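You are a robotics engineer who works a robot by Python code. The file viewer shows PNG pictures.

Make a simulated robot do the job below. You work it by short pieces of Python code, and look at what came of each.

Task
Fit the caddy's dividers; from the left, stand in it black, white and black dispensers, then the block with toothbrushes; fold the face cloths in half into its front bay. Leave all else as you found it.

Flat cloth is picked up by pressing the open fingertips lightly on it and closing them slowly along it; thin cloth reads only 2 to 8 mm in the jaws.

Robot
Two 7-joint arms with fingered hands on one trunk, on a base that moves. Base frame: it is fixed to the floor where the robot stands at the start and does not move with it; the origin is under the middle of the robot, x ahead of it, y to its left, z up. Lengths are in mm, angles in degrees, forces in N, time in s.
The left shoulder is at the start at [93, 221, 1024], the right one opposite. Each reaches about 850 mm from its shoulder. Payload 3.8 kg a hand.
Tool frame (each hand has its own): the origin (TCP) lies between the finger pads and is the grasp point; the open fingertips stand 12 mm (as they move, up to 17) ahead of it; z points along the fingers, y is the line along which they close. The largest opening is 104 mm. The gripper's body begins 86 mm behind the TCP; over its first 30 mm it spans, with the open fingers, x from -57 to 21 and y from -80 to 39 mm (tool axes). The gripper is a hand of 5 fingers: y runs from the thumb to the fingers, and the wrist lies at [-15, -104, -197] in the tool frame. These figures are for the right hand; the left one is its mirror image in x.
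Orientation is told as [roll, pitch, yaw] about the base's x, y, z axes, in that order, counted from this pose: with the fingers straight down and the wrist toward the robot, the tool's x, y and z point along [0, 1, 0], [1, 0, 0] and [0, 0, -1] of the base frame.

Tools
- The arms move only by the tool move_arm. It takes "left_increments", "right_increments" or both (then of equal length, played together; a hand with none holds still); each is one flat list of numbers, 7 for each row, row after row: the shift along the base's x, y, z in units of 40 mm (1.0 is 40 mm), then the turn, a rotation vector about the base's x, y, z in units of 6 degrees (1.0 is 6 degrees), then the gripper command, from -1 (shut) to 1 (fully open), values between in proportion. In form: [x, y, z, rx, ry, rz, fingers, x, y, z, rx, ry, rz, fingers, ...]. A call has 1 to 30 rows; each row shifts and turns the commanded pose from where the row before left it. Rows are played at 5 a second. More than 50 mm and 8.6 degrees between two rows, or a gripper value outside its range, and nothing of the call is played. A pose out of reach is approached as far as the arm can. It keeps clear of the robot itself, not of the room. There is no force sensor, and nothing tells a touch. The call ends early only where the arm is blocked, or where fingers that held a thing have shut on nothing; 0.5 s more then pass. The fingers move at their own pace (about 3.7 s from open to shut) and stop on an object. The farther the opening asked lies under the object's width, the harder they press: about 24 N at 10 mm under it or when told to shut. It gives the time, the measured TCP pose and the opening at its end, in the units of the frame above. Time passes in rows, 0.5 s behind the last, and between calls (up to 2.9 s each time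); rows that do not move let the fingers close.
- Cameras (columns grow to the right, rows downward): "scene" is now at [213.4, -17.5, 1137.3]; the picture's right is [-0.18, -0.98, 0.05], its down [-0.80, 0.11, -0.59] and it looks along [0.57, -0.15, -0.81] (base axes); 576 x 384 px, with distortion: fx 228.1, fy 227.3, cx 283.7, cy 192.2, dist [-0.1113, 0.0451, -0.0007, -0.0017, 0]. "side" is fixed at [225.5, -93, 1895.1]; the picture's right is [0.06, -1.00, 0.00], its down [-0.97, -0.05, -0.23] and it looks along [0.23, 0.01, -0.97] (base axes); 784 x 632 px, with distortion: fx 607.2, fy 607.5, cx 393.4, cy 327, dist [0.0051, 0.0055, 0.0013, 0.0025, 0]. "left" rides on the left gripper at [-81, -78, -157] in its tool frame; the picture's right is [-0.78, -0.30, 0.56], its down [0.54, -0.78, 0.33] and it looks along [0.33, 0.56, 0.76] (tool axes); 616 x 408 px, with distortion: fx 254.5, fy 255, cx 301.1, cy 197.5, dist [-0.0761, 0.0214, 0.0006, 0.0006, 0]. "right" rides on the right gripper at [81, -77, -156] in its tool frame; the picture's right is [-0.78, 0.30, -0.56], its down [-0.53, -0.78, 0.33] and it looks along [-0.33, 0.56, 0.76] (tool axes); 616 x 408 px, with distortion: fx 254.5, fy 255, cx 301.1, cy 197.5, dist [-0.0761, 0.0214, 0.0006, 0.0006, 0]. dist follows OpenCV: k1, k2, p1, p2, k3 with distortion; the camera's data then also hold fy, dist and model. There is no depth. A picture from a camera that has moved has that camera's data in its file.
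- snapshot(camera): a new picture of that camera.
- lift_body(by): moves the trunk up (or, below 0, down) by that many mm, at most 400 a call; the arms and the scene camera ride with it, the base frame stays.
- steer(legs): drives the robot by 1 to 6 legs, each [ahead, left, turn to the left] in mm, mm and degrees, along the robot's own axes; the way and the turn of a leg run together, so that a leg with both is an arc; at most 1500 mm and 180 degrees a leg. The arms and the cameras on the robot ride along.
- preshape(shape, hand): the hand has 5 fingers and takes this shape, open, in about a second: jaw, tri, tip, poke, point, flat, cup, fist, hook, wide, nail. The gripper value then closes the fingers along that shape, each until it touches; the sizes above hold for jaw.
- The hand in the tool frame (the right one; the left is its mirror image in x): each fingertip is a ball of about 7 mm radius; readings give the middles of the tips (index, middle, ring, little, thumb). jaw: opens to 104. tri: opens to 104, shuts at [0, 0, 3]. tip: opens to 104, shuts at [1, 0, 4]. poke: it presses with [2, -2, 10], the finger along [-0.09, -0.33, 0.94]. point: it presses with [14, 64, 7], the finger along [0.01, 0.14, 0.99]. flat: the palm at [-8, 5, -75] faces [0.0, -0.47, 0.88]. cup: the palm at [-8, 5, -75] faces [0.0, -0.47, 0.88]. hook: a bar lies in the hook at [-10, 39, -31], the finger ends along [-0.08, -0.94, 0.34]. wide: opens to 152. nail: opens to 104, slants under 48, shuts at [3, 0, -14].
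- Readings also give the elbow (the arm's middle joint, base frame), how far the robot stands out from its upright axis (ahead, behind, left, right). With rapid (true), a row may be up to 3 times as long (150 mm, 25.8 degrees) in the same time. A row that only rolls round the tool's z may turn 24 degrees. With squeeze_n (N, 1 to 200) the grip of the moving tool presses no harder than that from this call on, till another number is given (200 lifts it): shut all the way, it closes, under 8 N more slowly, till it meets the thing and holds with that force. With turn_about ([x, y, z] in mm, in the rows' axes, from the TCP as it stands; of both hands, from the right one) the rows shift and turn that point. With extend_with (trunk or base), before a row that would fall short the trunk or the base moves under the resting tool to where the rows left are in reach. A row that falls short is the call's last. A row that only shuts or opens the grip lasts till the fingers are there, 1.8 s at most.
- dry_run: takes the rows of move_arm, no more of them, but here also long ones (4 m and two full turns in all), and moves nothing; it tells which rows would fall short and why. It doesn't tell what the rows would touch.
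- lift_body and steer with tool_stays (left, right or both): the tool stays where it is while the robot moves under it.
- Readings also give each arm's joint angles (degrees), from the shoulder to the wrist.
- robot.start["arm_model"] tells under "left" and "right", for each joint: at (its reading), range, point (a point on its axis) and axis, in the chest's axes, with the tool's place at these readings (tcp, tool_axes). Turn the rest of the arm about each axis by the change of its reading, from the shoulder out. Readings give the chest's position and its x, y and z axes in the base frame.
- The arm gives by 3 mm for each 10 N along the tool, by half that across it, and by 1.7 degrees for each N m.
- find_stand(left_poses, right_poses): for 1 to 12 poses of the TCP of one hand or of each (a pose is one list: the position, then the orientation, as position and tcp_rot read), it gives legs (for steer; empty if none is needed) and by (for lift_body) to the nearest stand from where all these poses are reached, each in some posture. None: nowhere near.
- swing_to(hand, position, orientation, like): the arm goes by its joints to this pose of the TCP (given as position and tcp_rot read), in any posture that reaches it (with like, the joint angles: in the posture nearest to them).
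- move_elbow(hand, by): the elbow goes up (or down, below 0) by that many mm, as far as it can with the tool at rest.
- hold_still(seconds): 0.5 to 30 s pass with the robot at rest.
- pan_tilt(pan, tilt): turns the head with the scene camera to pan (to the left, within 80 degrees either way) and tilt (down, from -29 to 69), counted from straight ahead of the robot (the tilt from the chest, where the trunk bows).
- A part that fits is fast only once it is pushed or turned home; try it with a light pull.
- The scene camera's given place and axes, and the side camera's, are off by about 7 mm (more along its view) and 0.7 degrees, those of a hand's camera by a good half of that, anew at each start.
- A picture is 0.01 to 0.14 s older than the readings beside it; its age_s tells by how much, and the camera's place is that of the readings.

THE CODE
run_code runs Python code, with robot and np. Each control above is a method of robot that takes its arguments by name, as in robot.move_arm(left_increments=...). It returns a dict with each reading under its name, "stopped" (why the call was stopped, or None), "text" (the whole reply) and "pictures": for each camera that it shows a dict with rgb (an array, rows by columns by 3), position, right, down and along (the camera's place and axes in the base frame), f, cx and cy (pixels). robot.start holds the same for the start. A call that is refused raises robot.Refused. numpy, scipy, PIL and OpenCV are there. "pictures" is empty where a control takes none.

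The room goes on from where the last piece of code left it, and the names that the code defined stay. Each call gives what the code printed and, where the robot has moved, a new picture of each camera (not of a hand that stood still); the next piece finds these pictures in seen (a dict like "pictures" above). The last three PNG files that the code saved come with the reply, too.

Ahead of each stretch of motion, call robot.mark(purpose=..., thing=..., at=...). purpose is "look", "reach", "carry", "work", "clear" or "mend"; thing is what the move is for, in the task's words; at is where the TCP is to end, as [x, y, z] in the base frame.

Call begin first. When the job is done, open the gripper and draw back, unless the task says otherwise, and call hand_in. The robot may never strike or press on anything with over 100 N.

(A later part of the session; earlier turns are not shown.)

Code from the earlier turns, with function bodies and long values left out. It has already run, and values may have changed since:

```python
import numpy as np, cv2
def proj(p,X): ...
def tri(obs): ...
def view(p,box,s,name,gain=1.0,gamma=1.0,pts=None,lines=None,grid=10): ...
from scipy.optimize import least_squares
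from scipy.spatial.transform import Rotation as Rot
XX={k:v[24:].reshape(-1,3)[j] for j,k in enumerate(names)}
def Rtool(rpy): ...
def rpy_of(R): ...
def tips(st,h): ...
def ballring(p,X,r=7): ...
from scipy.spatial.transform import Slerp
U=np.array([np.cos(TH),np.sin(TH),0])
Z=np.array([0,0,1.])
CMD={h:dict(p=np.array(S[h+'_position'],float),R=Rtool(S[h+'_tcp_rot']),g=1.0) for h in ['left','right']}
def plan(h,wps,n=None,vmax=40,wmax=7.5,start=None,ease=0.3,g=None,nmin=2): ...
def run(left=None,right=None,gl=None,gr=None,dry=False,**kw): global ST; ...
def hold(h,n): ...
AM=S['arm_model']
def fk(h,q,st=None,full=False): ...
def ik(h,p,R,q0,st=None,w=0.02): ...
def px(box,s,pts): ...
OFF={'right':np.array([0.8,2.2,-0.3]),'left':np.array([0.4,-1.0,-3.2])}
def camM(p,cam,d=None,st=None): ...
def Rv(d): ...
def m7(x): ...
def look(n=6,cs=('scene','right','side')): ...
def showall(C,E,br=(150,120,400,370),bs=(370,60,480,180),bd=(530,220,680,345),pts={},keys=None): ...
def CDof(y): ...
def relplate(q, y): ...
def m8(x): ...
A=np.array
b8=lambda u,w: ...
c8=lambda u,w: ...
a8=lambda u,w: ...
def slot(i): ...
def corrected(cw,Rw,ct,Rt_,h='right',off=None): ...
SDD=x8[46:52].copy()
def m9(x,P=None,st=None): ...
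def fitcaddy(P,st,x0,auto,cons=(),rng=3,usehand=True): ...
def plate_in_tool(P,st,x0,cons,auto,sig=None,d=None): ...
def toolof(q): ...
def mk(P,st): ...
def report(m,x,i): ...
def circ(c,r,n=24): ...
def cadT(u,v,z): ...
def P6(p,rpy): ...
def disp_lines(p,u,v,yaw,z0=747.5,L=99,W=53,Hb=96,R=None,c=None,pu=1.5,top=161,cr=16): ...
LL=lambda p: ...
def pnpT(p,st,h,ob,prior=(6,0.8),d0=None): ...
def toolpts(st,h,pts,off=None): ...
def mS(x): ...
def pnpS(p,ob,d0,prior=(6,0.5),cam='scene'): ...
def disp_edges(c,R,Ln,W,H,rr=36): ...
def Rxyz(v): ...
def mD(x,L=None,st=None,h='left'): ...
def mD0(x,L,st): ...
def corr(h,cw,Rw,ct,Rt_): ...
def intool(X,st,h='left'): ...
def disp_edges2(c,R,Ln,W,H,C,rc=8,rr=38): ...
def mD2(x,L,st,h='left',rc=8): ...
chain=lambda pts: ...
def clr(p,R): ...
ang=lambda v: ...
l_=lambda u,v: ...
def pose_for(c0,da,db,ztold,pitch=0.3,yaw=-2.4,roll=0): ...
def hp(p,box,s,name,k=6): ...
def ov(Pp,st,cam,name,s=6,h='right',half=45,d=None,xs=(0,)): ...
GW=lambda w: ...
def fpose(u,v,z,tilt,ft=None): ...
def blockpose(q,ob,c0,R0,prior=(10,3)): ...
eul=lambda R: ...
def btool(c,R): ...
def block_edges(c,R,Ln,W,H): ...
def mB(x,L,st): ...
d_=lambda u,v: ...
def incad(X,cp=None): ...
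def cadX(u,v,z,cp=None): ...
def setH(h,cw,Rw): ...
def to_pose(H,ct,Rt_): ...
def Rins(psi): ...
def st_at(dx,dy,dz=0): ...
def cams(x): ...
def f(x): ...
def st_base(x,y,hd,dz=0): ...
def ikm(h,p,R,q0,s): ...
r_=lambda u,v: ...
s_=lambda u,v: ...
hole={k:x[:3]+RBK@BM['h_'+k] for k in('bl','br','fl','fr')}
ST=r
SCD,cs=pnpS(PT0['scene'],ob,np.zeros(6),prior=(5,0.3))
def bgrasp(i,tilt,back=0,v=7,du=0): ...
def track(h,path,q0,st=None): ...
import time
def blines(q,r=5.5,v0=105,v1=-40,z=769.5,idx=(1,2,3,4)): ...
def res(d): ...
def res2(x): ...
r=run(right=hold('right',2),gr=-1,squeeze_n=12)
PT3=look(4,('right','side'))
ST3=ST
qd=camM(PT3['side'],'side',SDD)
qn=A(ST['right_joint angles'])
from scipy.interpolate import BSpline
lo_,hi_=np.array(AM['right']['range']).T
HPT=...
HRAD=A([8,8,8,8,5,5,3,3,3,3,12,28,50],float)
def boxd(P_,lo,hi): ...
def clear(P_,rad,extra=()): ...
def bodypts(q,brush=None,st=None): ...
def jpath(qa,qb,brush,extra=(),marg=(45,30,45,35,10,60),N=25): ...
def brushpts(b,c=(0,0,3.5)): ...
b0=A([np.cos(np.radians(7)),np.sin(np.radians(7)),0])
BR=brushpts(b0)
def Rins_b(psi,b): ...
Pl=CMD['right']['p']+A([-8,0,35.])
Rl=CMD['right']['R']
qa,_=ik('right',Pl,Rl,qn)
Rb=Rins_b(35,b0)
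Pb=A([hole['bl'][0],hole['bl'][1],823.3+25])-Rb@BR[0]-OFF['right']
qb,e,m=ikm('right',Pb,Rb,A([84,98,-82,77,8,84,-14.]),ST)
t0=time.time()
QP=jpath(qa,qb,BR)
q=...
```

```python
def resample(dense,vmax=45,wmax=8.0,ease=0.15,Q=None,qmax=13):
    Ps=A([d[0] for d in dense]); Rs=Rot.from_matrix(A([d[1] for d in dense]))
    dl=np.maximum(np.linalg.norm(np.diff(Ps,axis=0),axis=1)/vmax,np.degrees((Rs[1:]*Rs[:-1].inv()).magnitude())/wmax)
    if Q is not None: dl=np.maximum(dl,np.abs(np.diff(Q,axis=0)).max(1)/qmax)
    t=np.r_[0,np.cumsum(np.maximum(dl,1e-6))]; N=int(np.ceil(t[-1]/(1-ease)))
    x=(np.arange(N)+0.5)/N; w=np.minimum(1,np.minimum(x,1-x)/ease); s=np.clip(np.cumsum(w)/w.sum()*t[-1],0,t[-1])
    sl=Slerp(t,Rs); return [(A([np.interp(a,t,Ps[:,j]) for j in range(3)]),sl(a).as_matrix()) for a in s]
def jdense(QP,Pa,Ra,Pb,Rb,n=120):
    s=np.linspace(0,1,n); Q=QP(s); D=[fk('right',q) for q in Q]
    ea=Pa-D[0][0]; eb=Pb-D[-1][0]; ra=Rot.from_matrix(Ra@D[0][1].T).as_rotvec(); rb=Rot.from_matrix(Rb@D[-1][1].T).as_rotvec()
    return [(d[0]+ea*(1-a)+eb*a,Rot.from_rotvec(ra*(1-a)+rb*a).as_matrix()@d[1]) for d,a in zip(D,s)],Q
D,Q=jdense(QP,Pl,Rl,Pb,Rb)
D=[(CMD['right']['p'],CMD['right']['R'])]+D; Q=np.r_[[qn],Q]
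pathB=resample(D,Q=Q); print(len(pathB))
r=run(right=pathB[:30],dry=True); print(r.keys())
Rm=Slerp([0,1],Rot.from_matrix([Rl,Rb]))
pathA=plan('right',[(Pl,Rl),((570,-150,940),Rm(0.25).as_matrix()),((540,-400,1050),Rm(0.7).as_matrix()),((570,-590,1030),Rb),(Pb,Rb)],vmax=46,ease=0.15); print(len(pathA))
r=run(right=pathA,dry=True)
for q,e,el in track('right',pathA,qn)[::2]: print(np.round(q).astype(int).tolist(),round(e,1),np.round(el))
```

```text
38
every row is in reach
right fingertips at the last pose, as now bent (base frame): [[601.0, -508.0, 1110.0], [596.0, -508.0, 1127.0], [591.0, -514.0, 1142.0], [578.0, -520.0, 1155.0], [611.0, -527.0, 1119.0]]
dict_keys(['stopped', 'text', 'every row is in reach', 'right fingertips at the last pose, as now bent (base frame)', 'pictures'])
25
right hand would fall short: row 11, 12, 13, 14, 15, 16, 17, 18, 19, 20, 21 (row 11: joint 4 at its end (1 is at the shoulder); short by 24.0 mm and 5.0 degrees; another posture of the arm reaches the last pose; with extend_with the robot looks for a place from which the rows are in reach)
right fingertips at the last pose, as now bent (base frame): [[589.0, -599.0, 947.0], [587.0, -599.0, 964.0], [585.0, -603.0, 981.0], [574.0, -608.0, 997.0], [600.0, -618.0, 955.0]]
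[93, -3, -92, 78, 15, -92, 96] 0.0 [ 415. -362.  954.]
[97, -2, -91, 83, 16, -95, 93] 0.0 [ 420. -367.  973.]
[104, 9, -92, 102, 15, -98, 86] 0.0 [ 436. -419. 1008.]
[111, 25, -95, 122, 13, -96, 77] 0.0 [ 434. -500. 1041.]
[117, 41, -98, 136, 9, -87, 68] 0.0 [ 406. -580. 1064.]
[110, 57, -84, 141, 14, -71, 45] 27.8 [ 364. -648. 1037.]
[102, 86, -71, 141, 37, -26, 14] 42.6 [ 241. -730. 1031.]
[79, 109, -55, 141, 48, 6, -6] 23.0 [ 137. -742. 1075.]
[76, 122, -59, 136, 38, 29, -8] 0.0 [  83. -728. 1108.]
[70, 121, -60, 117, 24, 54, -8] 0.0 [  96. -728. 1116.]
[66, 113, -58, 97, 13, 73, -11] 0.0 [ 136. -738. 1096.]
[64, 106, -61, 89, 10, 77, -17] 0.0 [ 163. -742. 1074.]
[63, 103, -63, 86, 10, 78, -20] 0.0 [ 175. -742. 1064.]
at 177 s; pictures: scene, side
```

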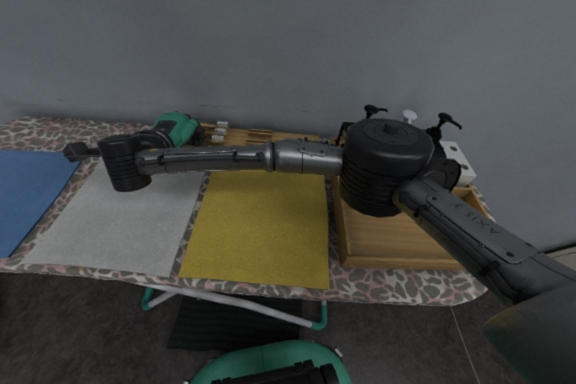

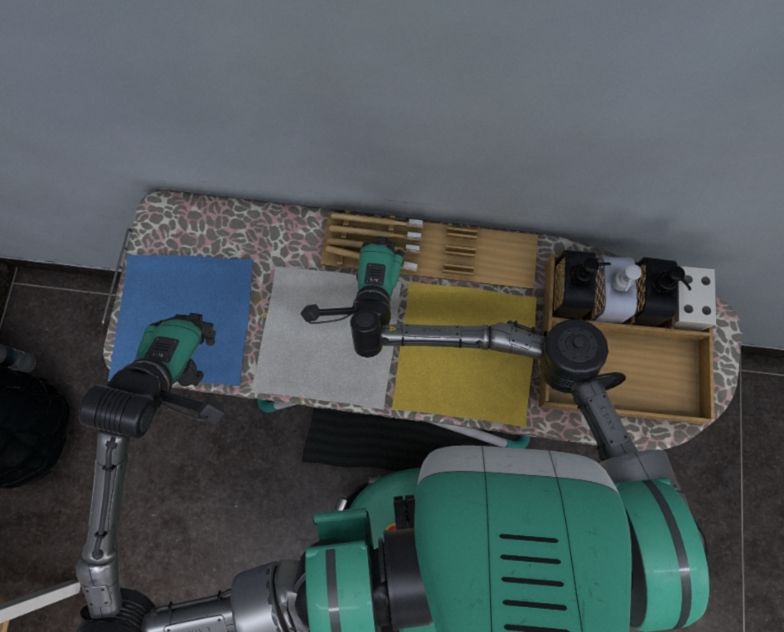

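```python
def jpath(qa,qb,brush,extra=(),marg=(45,30,45,35,10,60),N=27,nc=7,wq=30,wr=12,nf=40):
    s=np.linspace(0,1,N); k=3; t=np.r_[[0]*k,np.linspace(0,1,nc-k+1),[1]*k]
    Bm=lambda s: BSpline.design_matrix(s,t,k).toarray(); B=Bm(s)
    gre=A([t[i+1:i+k+1].mean() for i in range(nc)]); C0=qa+np.outer(gre,qb-qa)
    def mk(x): C=C0.copy(); C[1:-1]+=x.reshape(-1,7); return C
    ends=[clear(*bodypts(q,brush)[2:],extra) for q in (qa,qb)]
    mg=A(list(marg)+[30]*len(extra),float)[:,None]
    def f(x):
        Q=B@mk(x); bp=[bodypts(q,brush) for q in Q]; r=[]
        Ps=A([b[0] for b in bp]); Rs=Rot.from_matrix(A([b[1] for b in bp]))
        r=[(np.diff(Ps,axis=0)/30).ravel(),(np.diff(Ps,2,axis=0)/12).ravel(),(np.degrees((Rs[1:]*Rs[:-1].inv()).as_rotvec())/wr).ravel(),(np.diff(Q,axis=0)/wq).ravel(),(Q[:,4]-np.linspace(qa[4],qb[4],N))/40]
        for i in range(1,N-1):
            m=np.minimum(mg,np.minimum(ends[0]+s[i]*250,ends[1]+(1-s[i])*250))
            r+=[np.maximum(0,m-clear(bp[i][2],bp[i][3],extra)).ravel()/4,np.maximum(0,15-np.minimum(Q[i]-lo_,hi_-Q[i]))/2]
        return np.concatenate(r)
    o=least_squares(f,np.zeros((nc-2)*7),max_nfev=nf); C=mk(o.x)
    return lambda s: Bm(np.clip(np.atleast_1d(s),0,1))@C
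t0=time.time(); QP=jpath(qa,qb,BR); print(time.time()-t0)
for q in QP(np.linspace(0,1,15)):
    p,R,P_,rad=bodypts(q,BR); print(np.round(q).astype(int).tolist(),np.round(p),np.round(rpy_of(R)),np.round(clear(P_,rad).min(1)))
D,Q=jdense(QP,Pl,Rl,Pb,Rb)
D=[(CMD['right']['p'],CMD['right']['R'])]+D; Q=np.r_[[qn],Q]
pathB=resample(D,Q=Q,qmax=16); print(len(pathB))
r=run(right=pathB[:30],dry=True)
```

```text
11.116387367248535
[95, -2, -90, 81, 16, -95, 95] [613. -31. 808.] [  0. -25.  -3.] [ 84.  41.  50. 111. 229.  96.]
[87, 4, -79, 90, 6, -92, 80] [617. -43. 834.] [ -1. -26.   6.] [ 80.  67.  44.  76. 189.  94.]
[83, 10, -72, 98, 4, -87, 67] [622. -59. 861.] [ -4. -29.  16.] [ 71.  93.  45.  58. 156.  95.]
[82, 17, -68, 106, 5, -78, 57] [624. -76. 892.] [ -9. -33.  28.] [ 65. 102.  45.  57. 128. 107.]
[84, 27, -68, 115, 7, -69, 50] [ 624. -103.  928.] [-19. -39.  44.] [ 52. 117.  46.  72. 108. 129.]
[87, 40, -70, 122, 7, -57, 44] [ 623. -141.  963.] [-35. -42.  62.] [ 46. 144.  62.  99. 120. 123.]
[92, 53, -72, 128, 6, -43, 40] [ 622. -184.  996.] [-52. -41.  79.] [ 45. 174.  78. 129. 161. 128.]
[97, 67, -75, 130, 4, -26, 37] [ 623. -231. 1029.] [-66. -36.  94.] [ 45. 197.  61. 153. 210. 147.]
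[101, 78, -75, 127, 1, -6, 33] [ 628. -287. 1061.] [-77. -29. 105.] [ 45. 207.  46. 162. 229. 171.]
[103, 88, -74, 122, -2, 15, 28] [ 629. -356. 1084.] [-85. -19. 113.] [ 50. 217.  45. 172. 185. 214.]
[101, 97, -71, 116, -5, 33, 20] [ 625. -436. 1090.] [-90.  -5. 115.] [ 64. 224.  49. 179. 152. 252.]
[95, 104, -66, 110, -8, 44, 7] [ 620. -511. 1084.] [-95.  10. 112.] [ 63. 228.  56. 183. 153. 262.]
[87, 109, -62, 106, -9, 50, -8] [ 618. -567. 1066.] [-98.  25. 109.] [ 47. 217.  46. 172. 144. 278.]
[82, 109, -64, 99, -6, 59, -18] [ 615. -602. 1021.] [-96.  27. 113.] [ 48. 173.  42. 128. 101. 283.]
[85, 102, -80, 86, 3, 77, -16] [ 597. -614.  946.] [-90.   7. 125.] [ 79.  91.  11.  46.  16. 285.]
30
every row is in reach
right fingertips at the last pose, as now bent (base frame): [[589.0, -600.0, 947.0], [587.0, -599.0, 964.0], [585.0, -603.0, 981.0], [574.0, -608.0, 997.0], [600.0, -619.0, 955.0]]
at 177 s; pictures: scene, side
```

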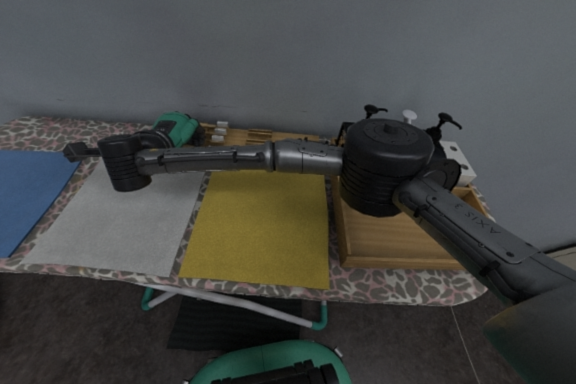

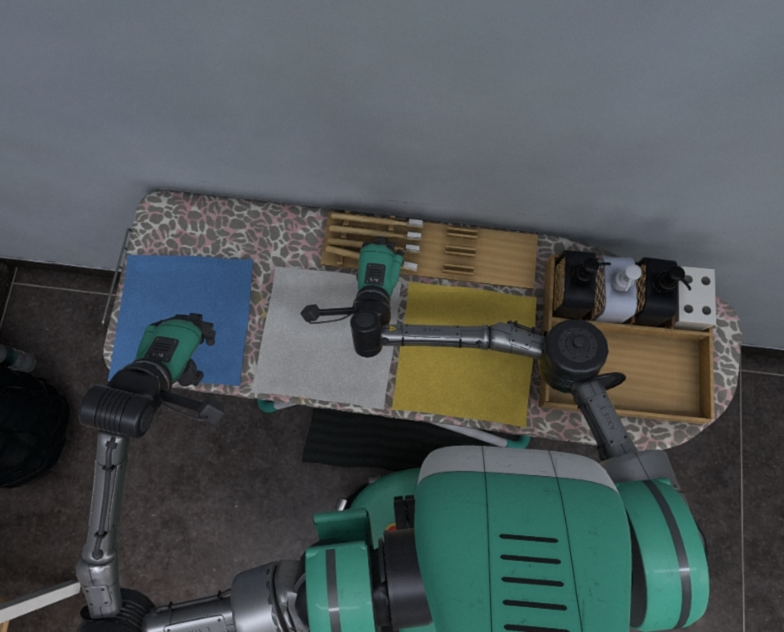

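```python
robot.mark(purpose='carry',thing='toothbrush',at=[float(x) for x in Pb+A([0,0,-80])])
r=run(right=pathB)
print(r['right_fingertips'])
PT4=look(6,('right','side','scene')); ST4=ST
def bview(Pp,st,d=None,BRl=None,sc=(3.2,9,8)):
    d=np.r_[OFF['right'],-0.3,0.3,-0.6] if d is None else d
    Rt=Rv(d[3:])@Rtool(st['right_tcp_rot']); pt=A(st['right_position'])+d[:3]
    ring=lambda c,r: A([A(c)+r*A([np.cos(a),np.sin(a),0]) for a in np.linspace(0,2*np.pi,25)])
    W=pt+(BR if BRl is None else BRl)@Rt.T; W=W[[0,1,2,3]]
    Wl=A([W[0]+(W[3]-W[0])*t for t in np.linspace(0,1,10)])
    c0=A([570,-627,860.])
    for cam,dd,nm,half,s in (('right',d,'a.png',None,sc[0]),('scene',SCD,'b.png',55,sc[1]),('side',SDD,'c.png',60,sc[2])):
        q=camM(Pp[cam],cam,dd,st); c=proj(q,c0)[0]
        box=(40,40,400,330) if half is None else (int(c[0]-half),int(c[1]-half),int(c[0]+half),int(c[1]+half))
        view(q,box,s,nm,gain=1.3,gamma=0.75,lines=[proj(q,ring(np.r_[hole[k][:2],823.3],8.5)) for k in hole]+[proj(q,Wl)],grid=20); print(cam,box,s)
bview(PT4,ST4)
```

```text
t 183.2 stopped None base [15.6, -246.6, 10.1] chest [68.6, -242.1, 1037.5]
right [589.8, -610.9, 955.7] [-90.1, 7.0, 125.2] w 6.0 err [-0.7  0.2  0.6] q [73.6, 102.0, -70.9, 85.7, 6.3, 77.5, -18.0] elb [172.1, -743.9, 1053.1]
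[[5.9, 10.1, 4.3], [-10.1, 10.0, 4.2], [-26.5, 6.0, -0.8], [-43.1, 5.8, -11.5], [0.0, -12.9, 2.9]]
right (40, 40, 400, 330) 3.2
scene (407, 89, 517, 199) 9
side (646, 229, 766, 349) 8
at 183 s; pictures: scene, right, side, a.png, b.png, c.png
```

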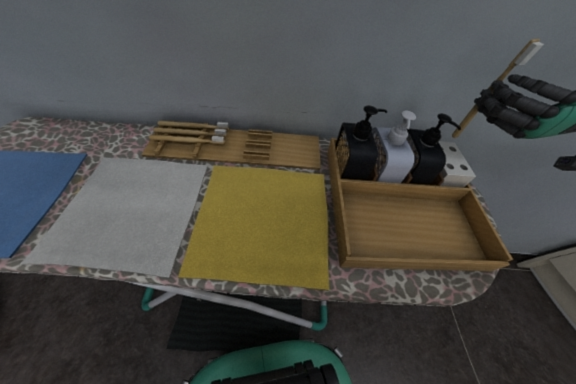

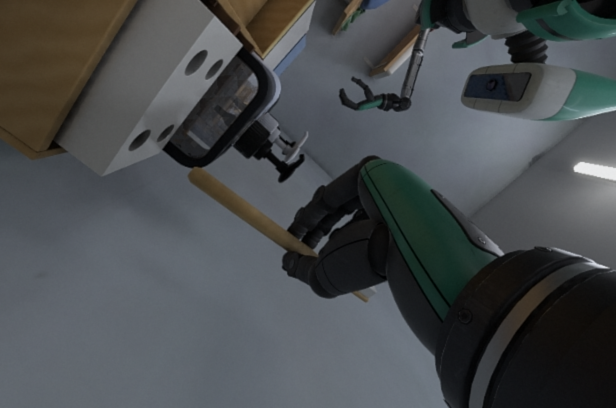

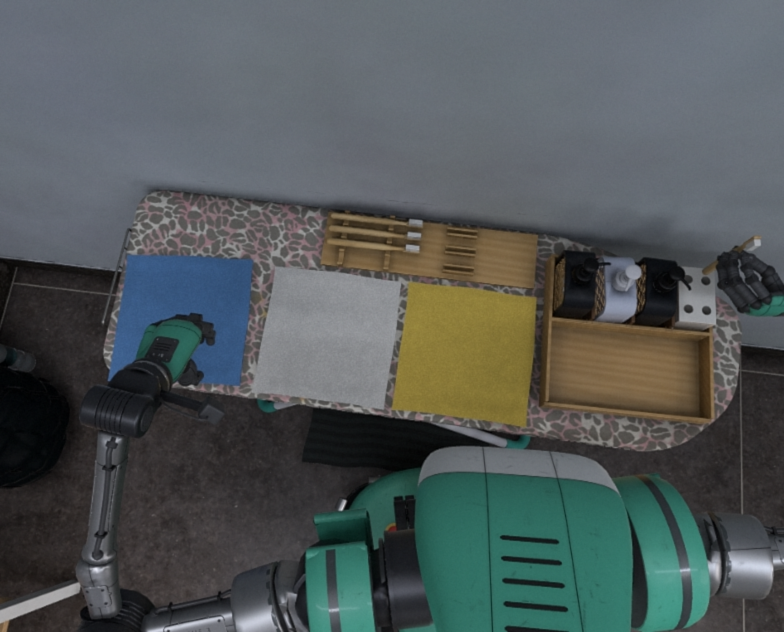

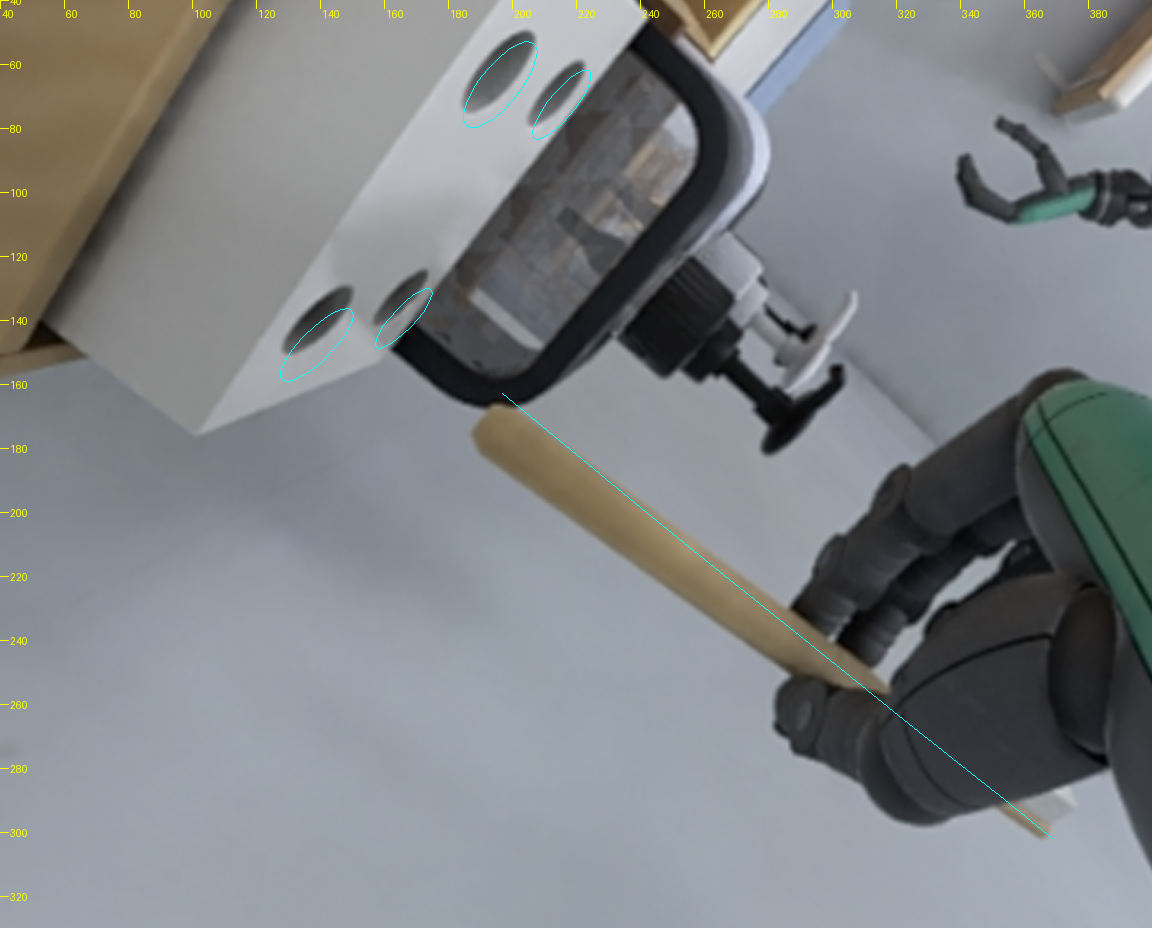

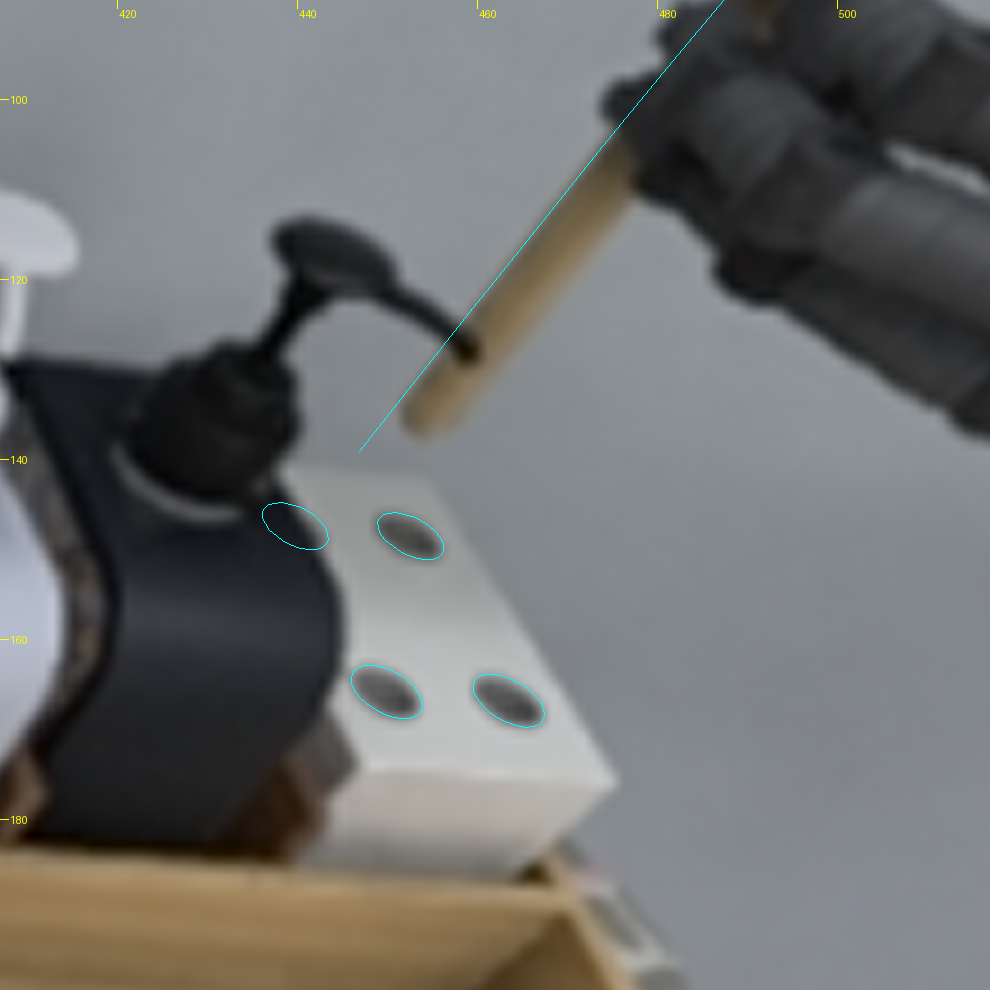

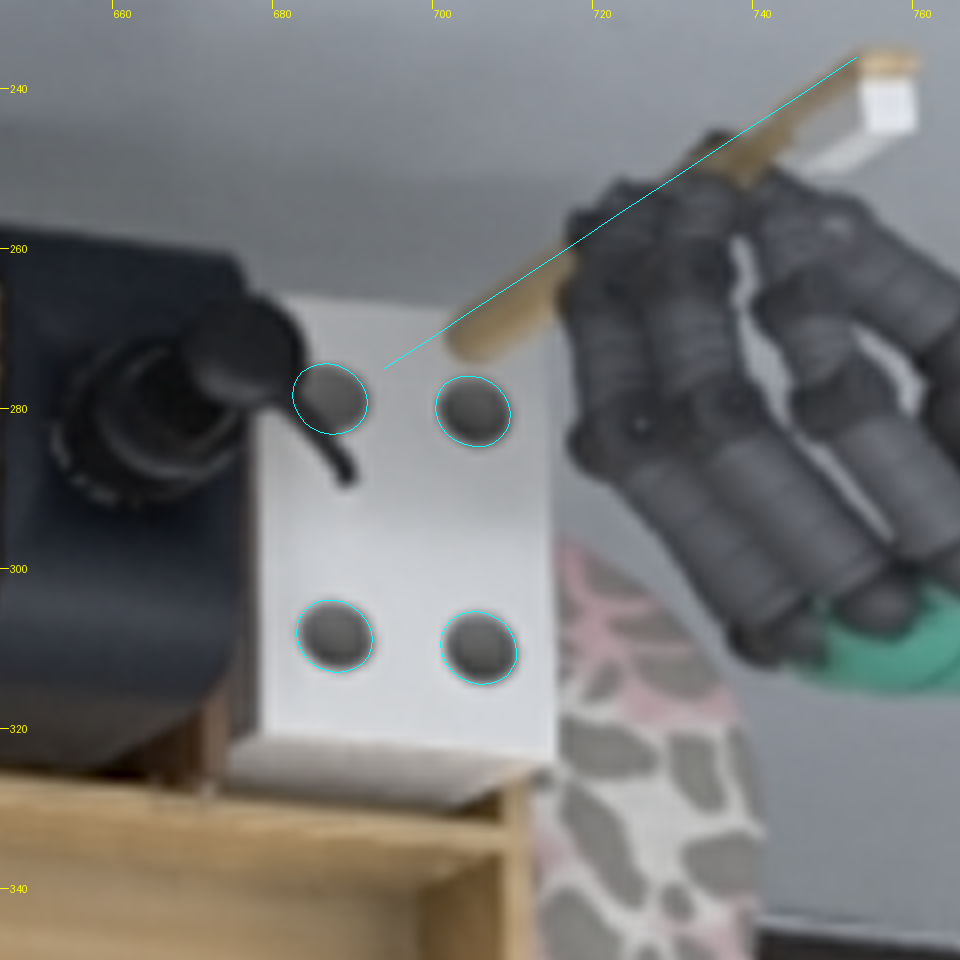

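```python
print([ (k,np.round(XX[k],1)) for k in XX if k.startswith('n')])
ob=px((40,40),3.2,dict(nh_fr=(499,72),nh_fl=(556,94),nh_br=(317,320),nh_bl=(400,298),nB_br=(196,435)))
d4,q4=pnpT(PT4['right'],ST4,'right',ob)
qs=camM(PT4['scene'],'scene',SCD); qd=camM(PT4['side'],'side',SDD)
view(qs,(440,30,560,150),8,'b.png',gain=1.3,gamma=0.75,grid=20)
view(q4,(120,110,240,200),8,'a.png',gain=1.3,gamma=0.75,grid=20,pts=proj(q4,[XX['nh_bl'],XX['nh_br']]))
view(q4,(330,260,400,320),10,'c.png',gain=1.6,gamma=0.75,grid=20)
E,er=tri([(q4,(40+485/3.2,40+419/3.2)),(qs,(407+424/9,89+424/9)),(qd,(646+468/8,229+348/8))]); print(E,er)
E2,er=tri([(q4,(40+485/3.2,40+419/3.2)),(qd,(646+468/8,229+348/8))]); print(E2,er)
E2,er=tri([(q4,(40+485/3.2,40+419/3.2)),(qs,(407+424/9,89+424/9))]); print(E2,er)
Hd,er=tri([(q4,(40+1048/3.2,40+833/3.2)),(qd,(646+888/8,229+62/8))]); print(Hd,er,np.linalg.norm(Hd-E))
```

```text
[('nB_bl', array([ 625. , -596.2,  823.3])), ('nB_br', array([ 622.5, -662. ,  823.4])), ('nB_fl', array([ 519.6, -592.9,  823.2])), ('nB_fr', array([ 517.7, -658.4,  823.4])), ('nh_bl', array([ 599.8, -611.9,  823.3])), ('nh_br', array([ 598.8, -644.3,  823.3])), ('nh_fl', array([ 543.2, -610.1,  823.2])), ('nh_fr', array([ 542.4, -642.4,  823.2]))]
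d [4.53, -11.59, -3.6, 0.11, -0.4, 0.12] {'nh_fr': [-0.2, -0.0], 'nh_fl': [-0.1, 0.0], 'nh_br': [0.8, -0.4], 'nh_bl': [0.2, 0.1], 'nB_br': [-0.4, 0.3]}
[ 602.2 -627.1  855.6] [array([-0.1,  0.5]), array([0.2, 0. ]), array([-0.3,  0.1])]
[ 602.1 -627.3  855.6] [array([-0.1,  0.4]), array([-0.1,  0.2])]
[ 602.2 -626.6  855.5] [array([0.1, 0.2]), array([-0. ,  0.1])]
[ 597.5 -615.3 1039.6] [array([-0.5, -1.8]), array([ 1.1, -0.6])] 184.37506616937807
at 183 s; pictures: b.png, a.png, c.png
```

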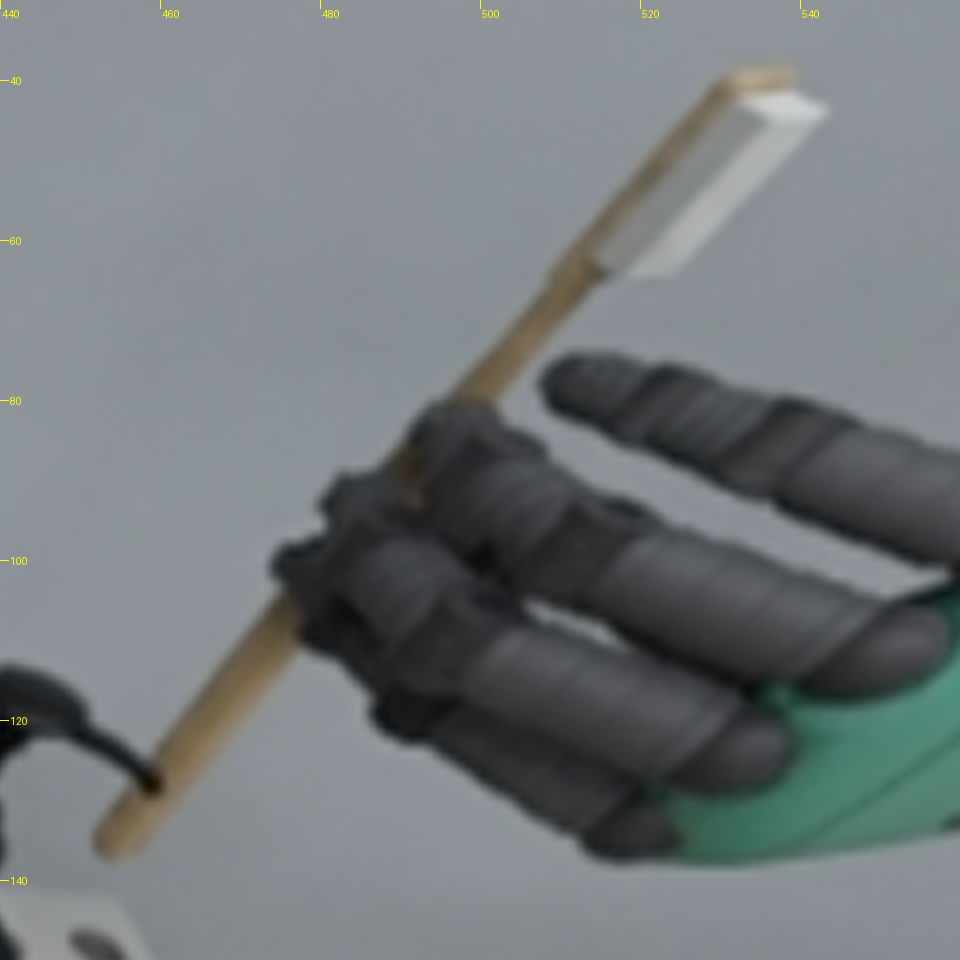

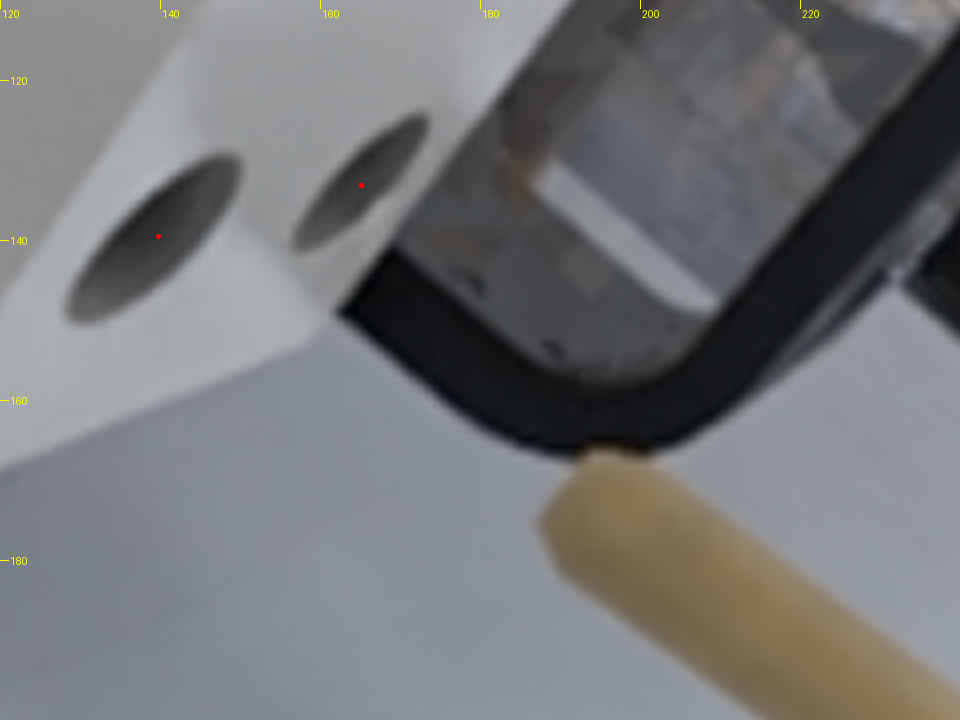

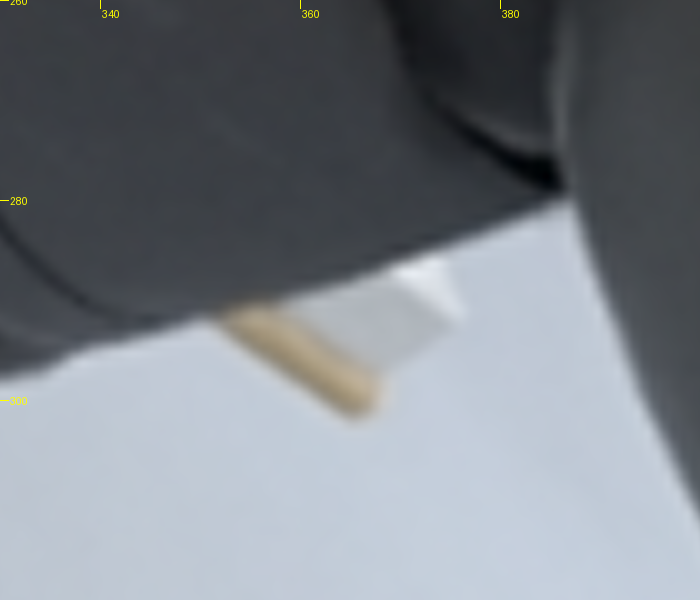

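```python
Hd,er=tri([(qs,(440+762/8,30+78/8)),(qd,(646+888/8,229+62/8)),(q4,(330+368/10,260+400/10))]); print(Hd,er,np.linalg.norm(Hd-E))
ax=(Hd-E)/np.linalg.norm(Hd-E); print(ax)
OFFB=d4[:3].copy(); DRB=Rv(d4[3:])
def rot_to(a,b):
    a=A(a)/np.linalg.norm(a); b=A(b)/np.linalg.norm(b); c=np.cross(a,b); n=np.linalg.norm(c)
    return np.eye(3) if n<1e-9 else Rot.from_rotvec(c/n*np.arctan2(n,a@b)).as_matrix()
def bH(E,ax,st,off): return dict(p=A(st['right_position']),R=Rtool(st['right_tcp_rot']),E=A(E).copy(),ax=A(ax).copy(),off=A(off).copy())
def bpose(H,Et,axt=(0,0,1),yaw=0):
    D=Rv([0,0,yaw])@rot_to(H['ax'],Rv([0,0,-yaw])@A(axt,float))
    return A(Et)+D@(H['p']+H['off']-H['E'])-H['off'],D@H['R']
HB=bH(E,ax,ST4,OFFB)
Rt=DRB@HB['R']; print('end in tool',Rt.T@(E-HB['p']-OFFB),'axis',Rt.T@ax)
hb=np.r_[hole['bl'][:2],823.3]
w1=bpose(HB,hb+[0,-2,17]); w2=bpose(HB,hb+[0,0,5]); print(w2[0],rpy_of(w2[1]))
r=run(right=plan('right',[w1,w2],n=4))
PT5=look(6,('right','side','scene')); ST5=ST
def zview(Pp,st,d,k):
    ring=lambda c,r: A([A(c)+r*A([np.cos(a),np.sin(a),0]) for a in np.linspace(0,2*np.pi,25)])
    c0=np.r_[hole[k][:2],823.3]; out={}
    for cam,dd,nm,half,s in (('right',d,'a.png',50,9),('scene',SCD,'b.png',25,16),('side',SDD,'c.png',25,16)):
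        q=camM(Pp[cam],cam,dd,st); c=proj(q,c0+[0,0,8])[0]
        box=(int(c[0]-half),int(c[1]-half),int(c[0]+half),int(c[1]+half))
        view(q,box,s,nm,gain=1.3,gamma=0.75,lines=[proj(q,ring(np.r_[hole[j][:2],823.3],8.5)) for j in hole]+[proj(q,[c0+[0,0,z] for z in range(0,60,5)])],grid=10); print(cam,box,s); out[cam]=(q,box,s)
    return out
ZV=zview(PT5,ST5,d4,'bl')
```

```text
[ 597.9 -616.2 1037.4] [array([ 1.1, -0.7]), array([ 0.8, -0.2]), array([-1.3, -1.8])] 182.1652805833567
[-0.   0.1  1. ]
end in tool [96.8  3.8  3. ] axis [-1.  -0.1  0. ]
[ 589.7 -601.5  928.6] [-90.9   3.4 125.1]
t 184.5 stopped None base [15.6, -246.6, 10.1] chest [68.6, -242.1, 1037.5]
right [590.0, -601.6, 928.4] [-91.1, 3.4, 125.1] w 6.0 err [ 0.3 -0.1 -0.2] q [71.9, 100.3, -74.6, 86.0, 10.7, 77.3, -22.1] elb [178.8, -743.9, 1046.8]
right (145, 124, 245, 224) 9
scene (416, 119, 466, 169) 16
side (664, 252, 714, 302) 16
at 184 s; pictures: scene, right, side, a.png, b.png, c.png
```

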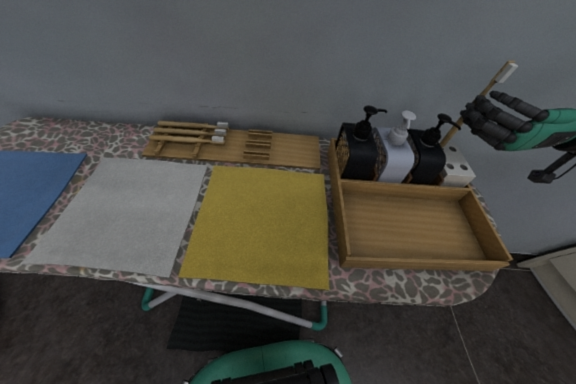

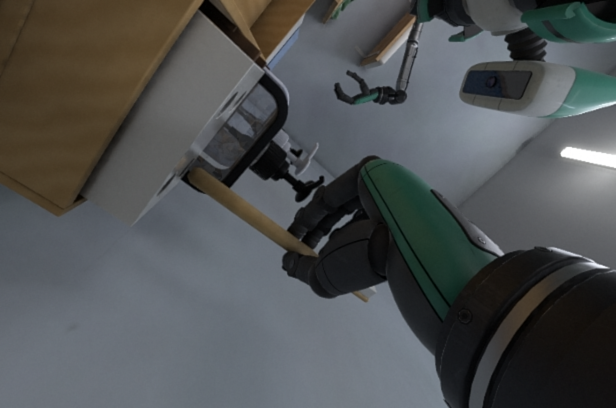

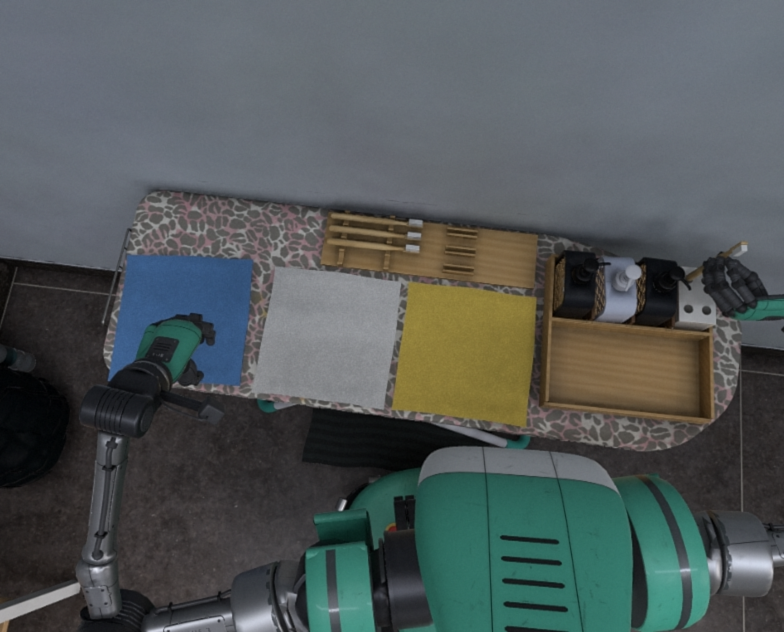

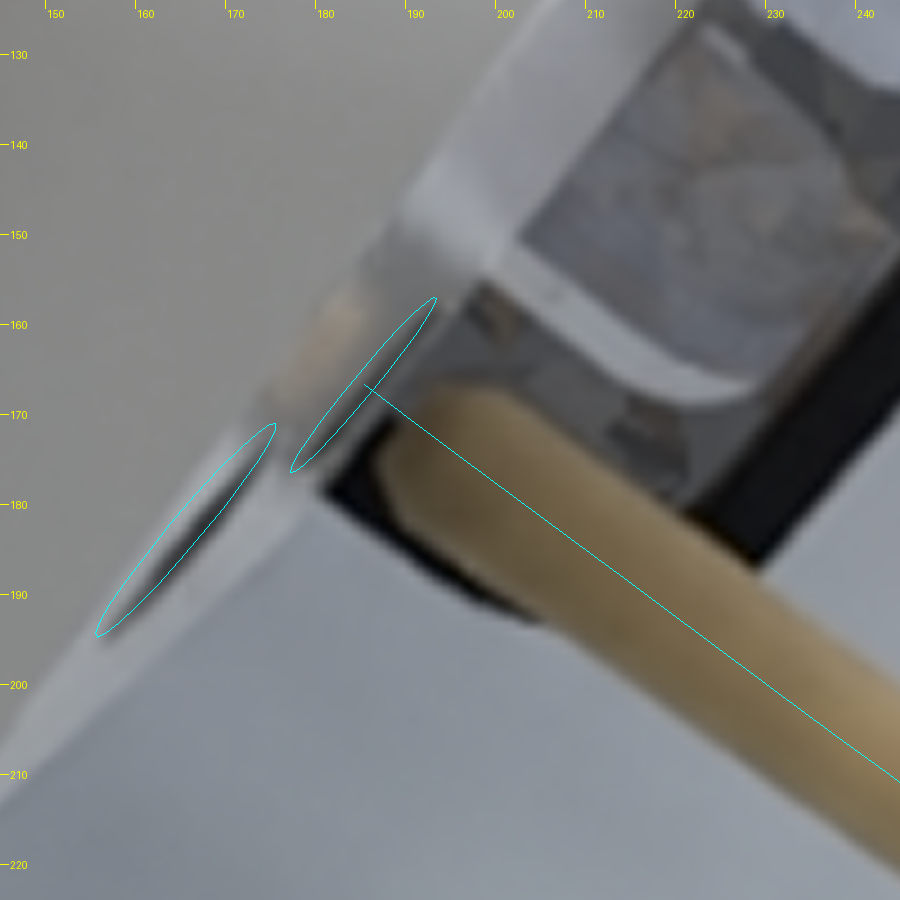

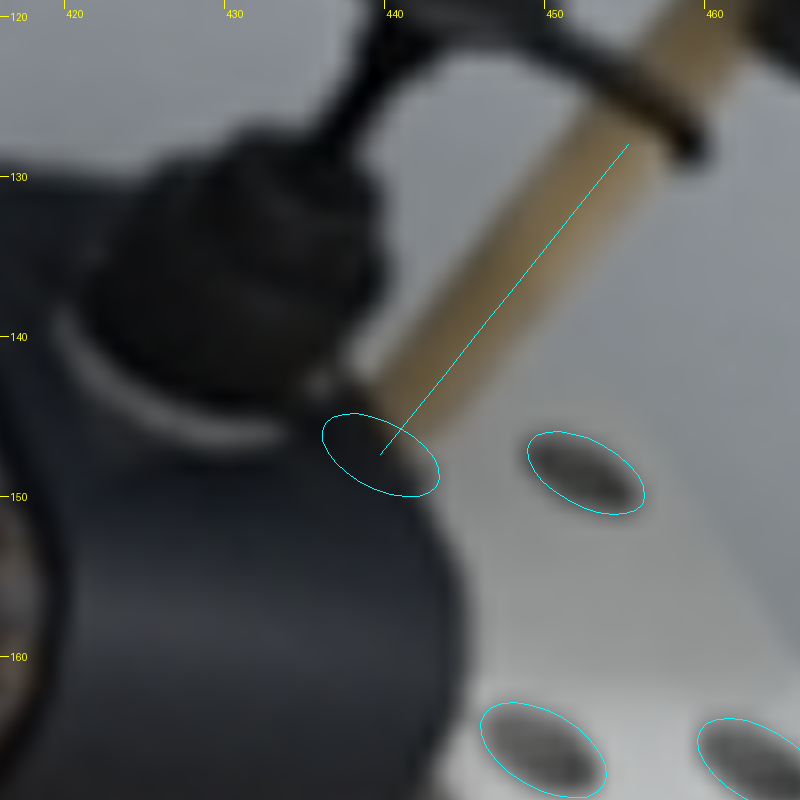

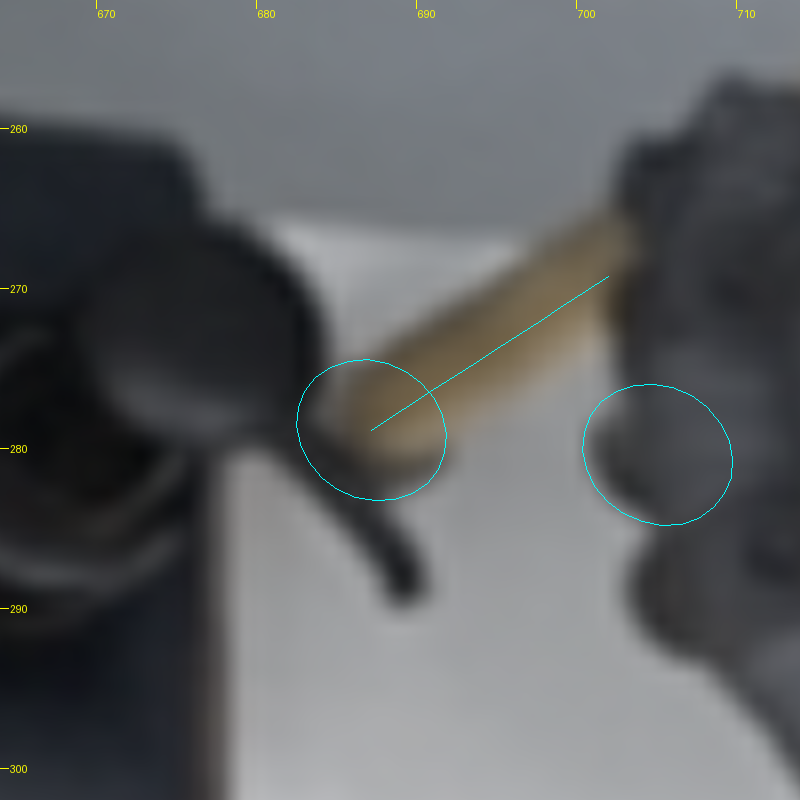

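```python
def inspath(H,k,dep,lean,deg=3.2,yaw=0):
    hb=np.r_[hole[k][:2],823.3]; l=A([np.cos(np.radians(lean)),np.sin(np.radians(lean)),0]); a=np.radians(deg)
    return [bpose(H,hb+[0,0,-8],yaw=yaw),bpose(H,hb+[0,0,-dep]-l*np.tan(a)*dep/2,Z*np.cos(a)+l*np.sin(a),yaw=yaw)]
w=inspath(HB,'bl',50,25)
r=run(right=plan('right',w,n=6)); print(r['right_fingertips'])
PT6=look(4,('right','side','scene')); ST6=ST
qs=camM(PT6['scene'],'scene',SCD); view(qs,(400,50,540,190),7,'b.png',gain=1.3,gamma=0.75,grid=20)
```

```text
t 186.2 stopped None base [15.6, -246.6, 10.1] chest [68.6, -242.1, 1037.5]
right [592.7, -599.8, 873.3] [-87.7, 2.9, 125.4] w 6.9 err [-0.7  0.  -0.5] q [68.6, 96.4, -77.2, 82.7, 9.7, 77.0, -25.1] elb [195.0, -742.0, 1033.9]
[[5.8, 8.3, 3.9], [-10.1, 9.8, 3.4], [-26.5, 6.0, -0.8], [-43.1, 5.8, -11.5], [0.0, -12.9, 2.9]]
at 186 s; pictures: scene, right, side, b.png
```

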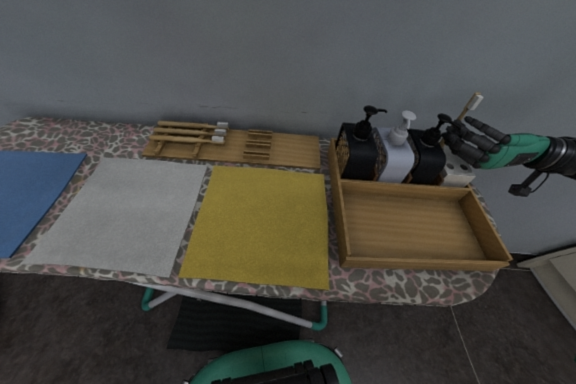

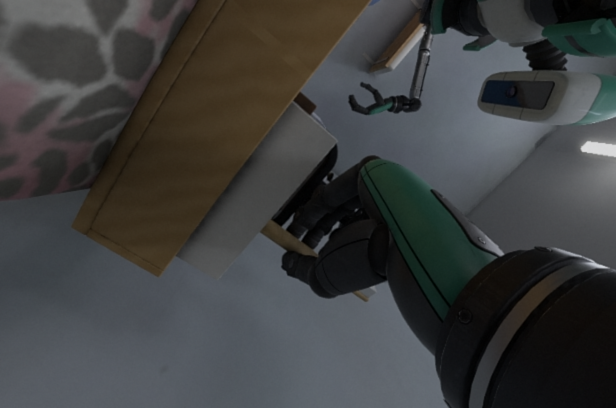

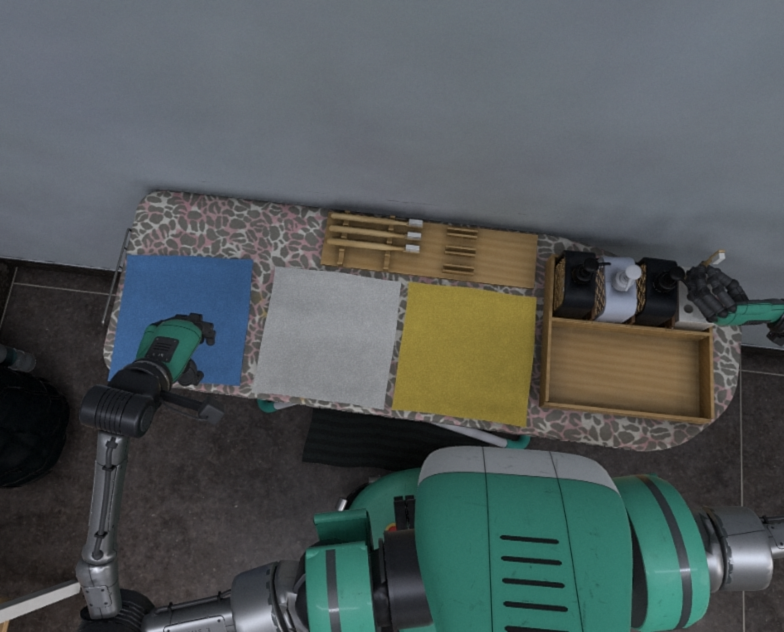

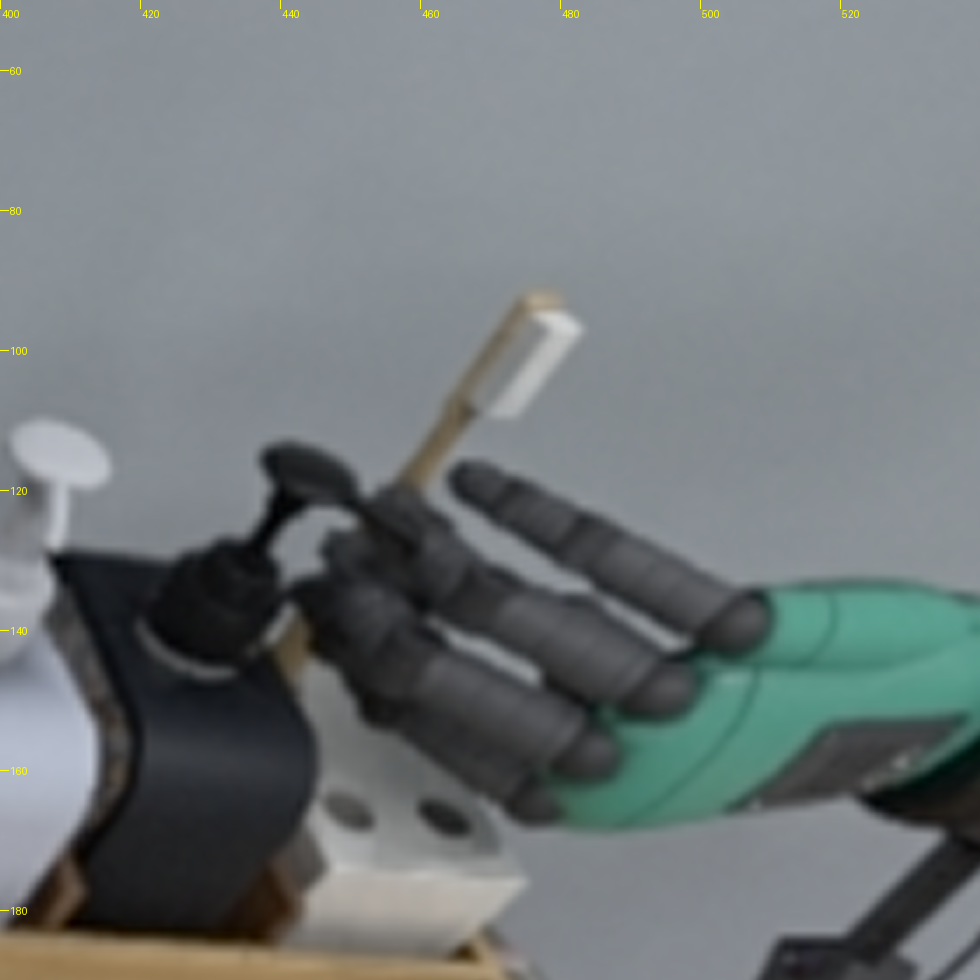

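```python
Pc,Rc=CMD['right']['p'].copy(),CMD['right']['R'].copy()
Pr=Pc-Rc[:,2]*30+A([0,0,14.])
robot.mark(purpose='clear',thing='toothbrush',at=[float(x) for x in Pr])
path=hold('right',1)+plan('right',[(Pc-Rc[:,2]*16+A([0,0,3.]),None),(Pr,None)],n=3)
r=run(right=path,gr=GW(20))
PT7=look(6,('right','side','scene')); ST7=ST
qs=camM(PT7['scene'],'scene',SCD); view(qs,(400,50,540,190),7,'b.png',gain=1.3,gamma=0.75,grid=20)
qd=camM(PT7['side'],'side',SDD); view(qd,(646,229,766,349),8,'c.png',gain=1.3,gamma=0.75,grid=20)
```

```text
t 188.2 stopped None base [15.6, -246.6, 10.1] chest [68.5, -242.1, 1037.5]
right [568.4, -617.2, 889.2] [-87.6, 2.9, 125.3] w 20.2 err [-0.4 -0.1  0.2] q [68.1, 101.5, -77.5, 85.0, 11.0, 79.7, -25.3] elb [174.8, -743.9, 1050.1]
at 188 s; pictures: scene, right, side, b.png, c.png
```

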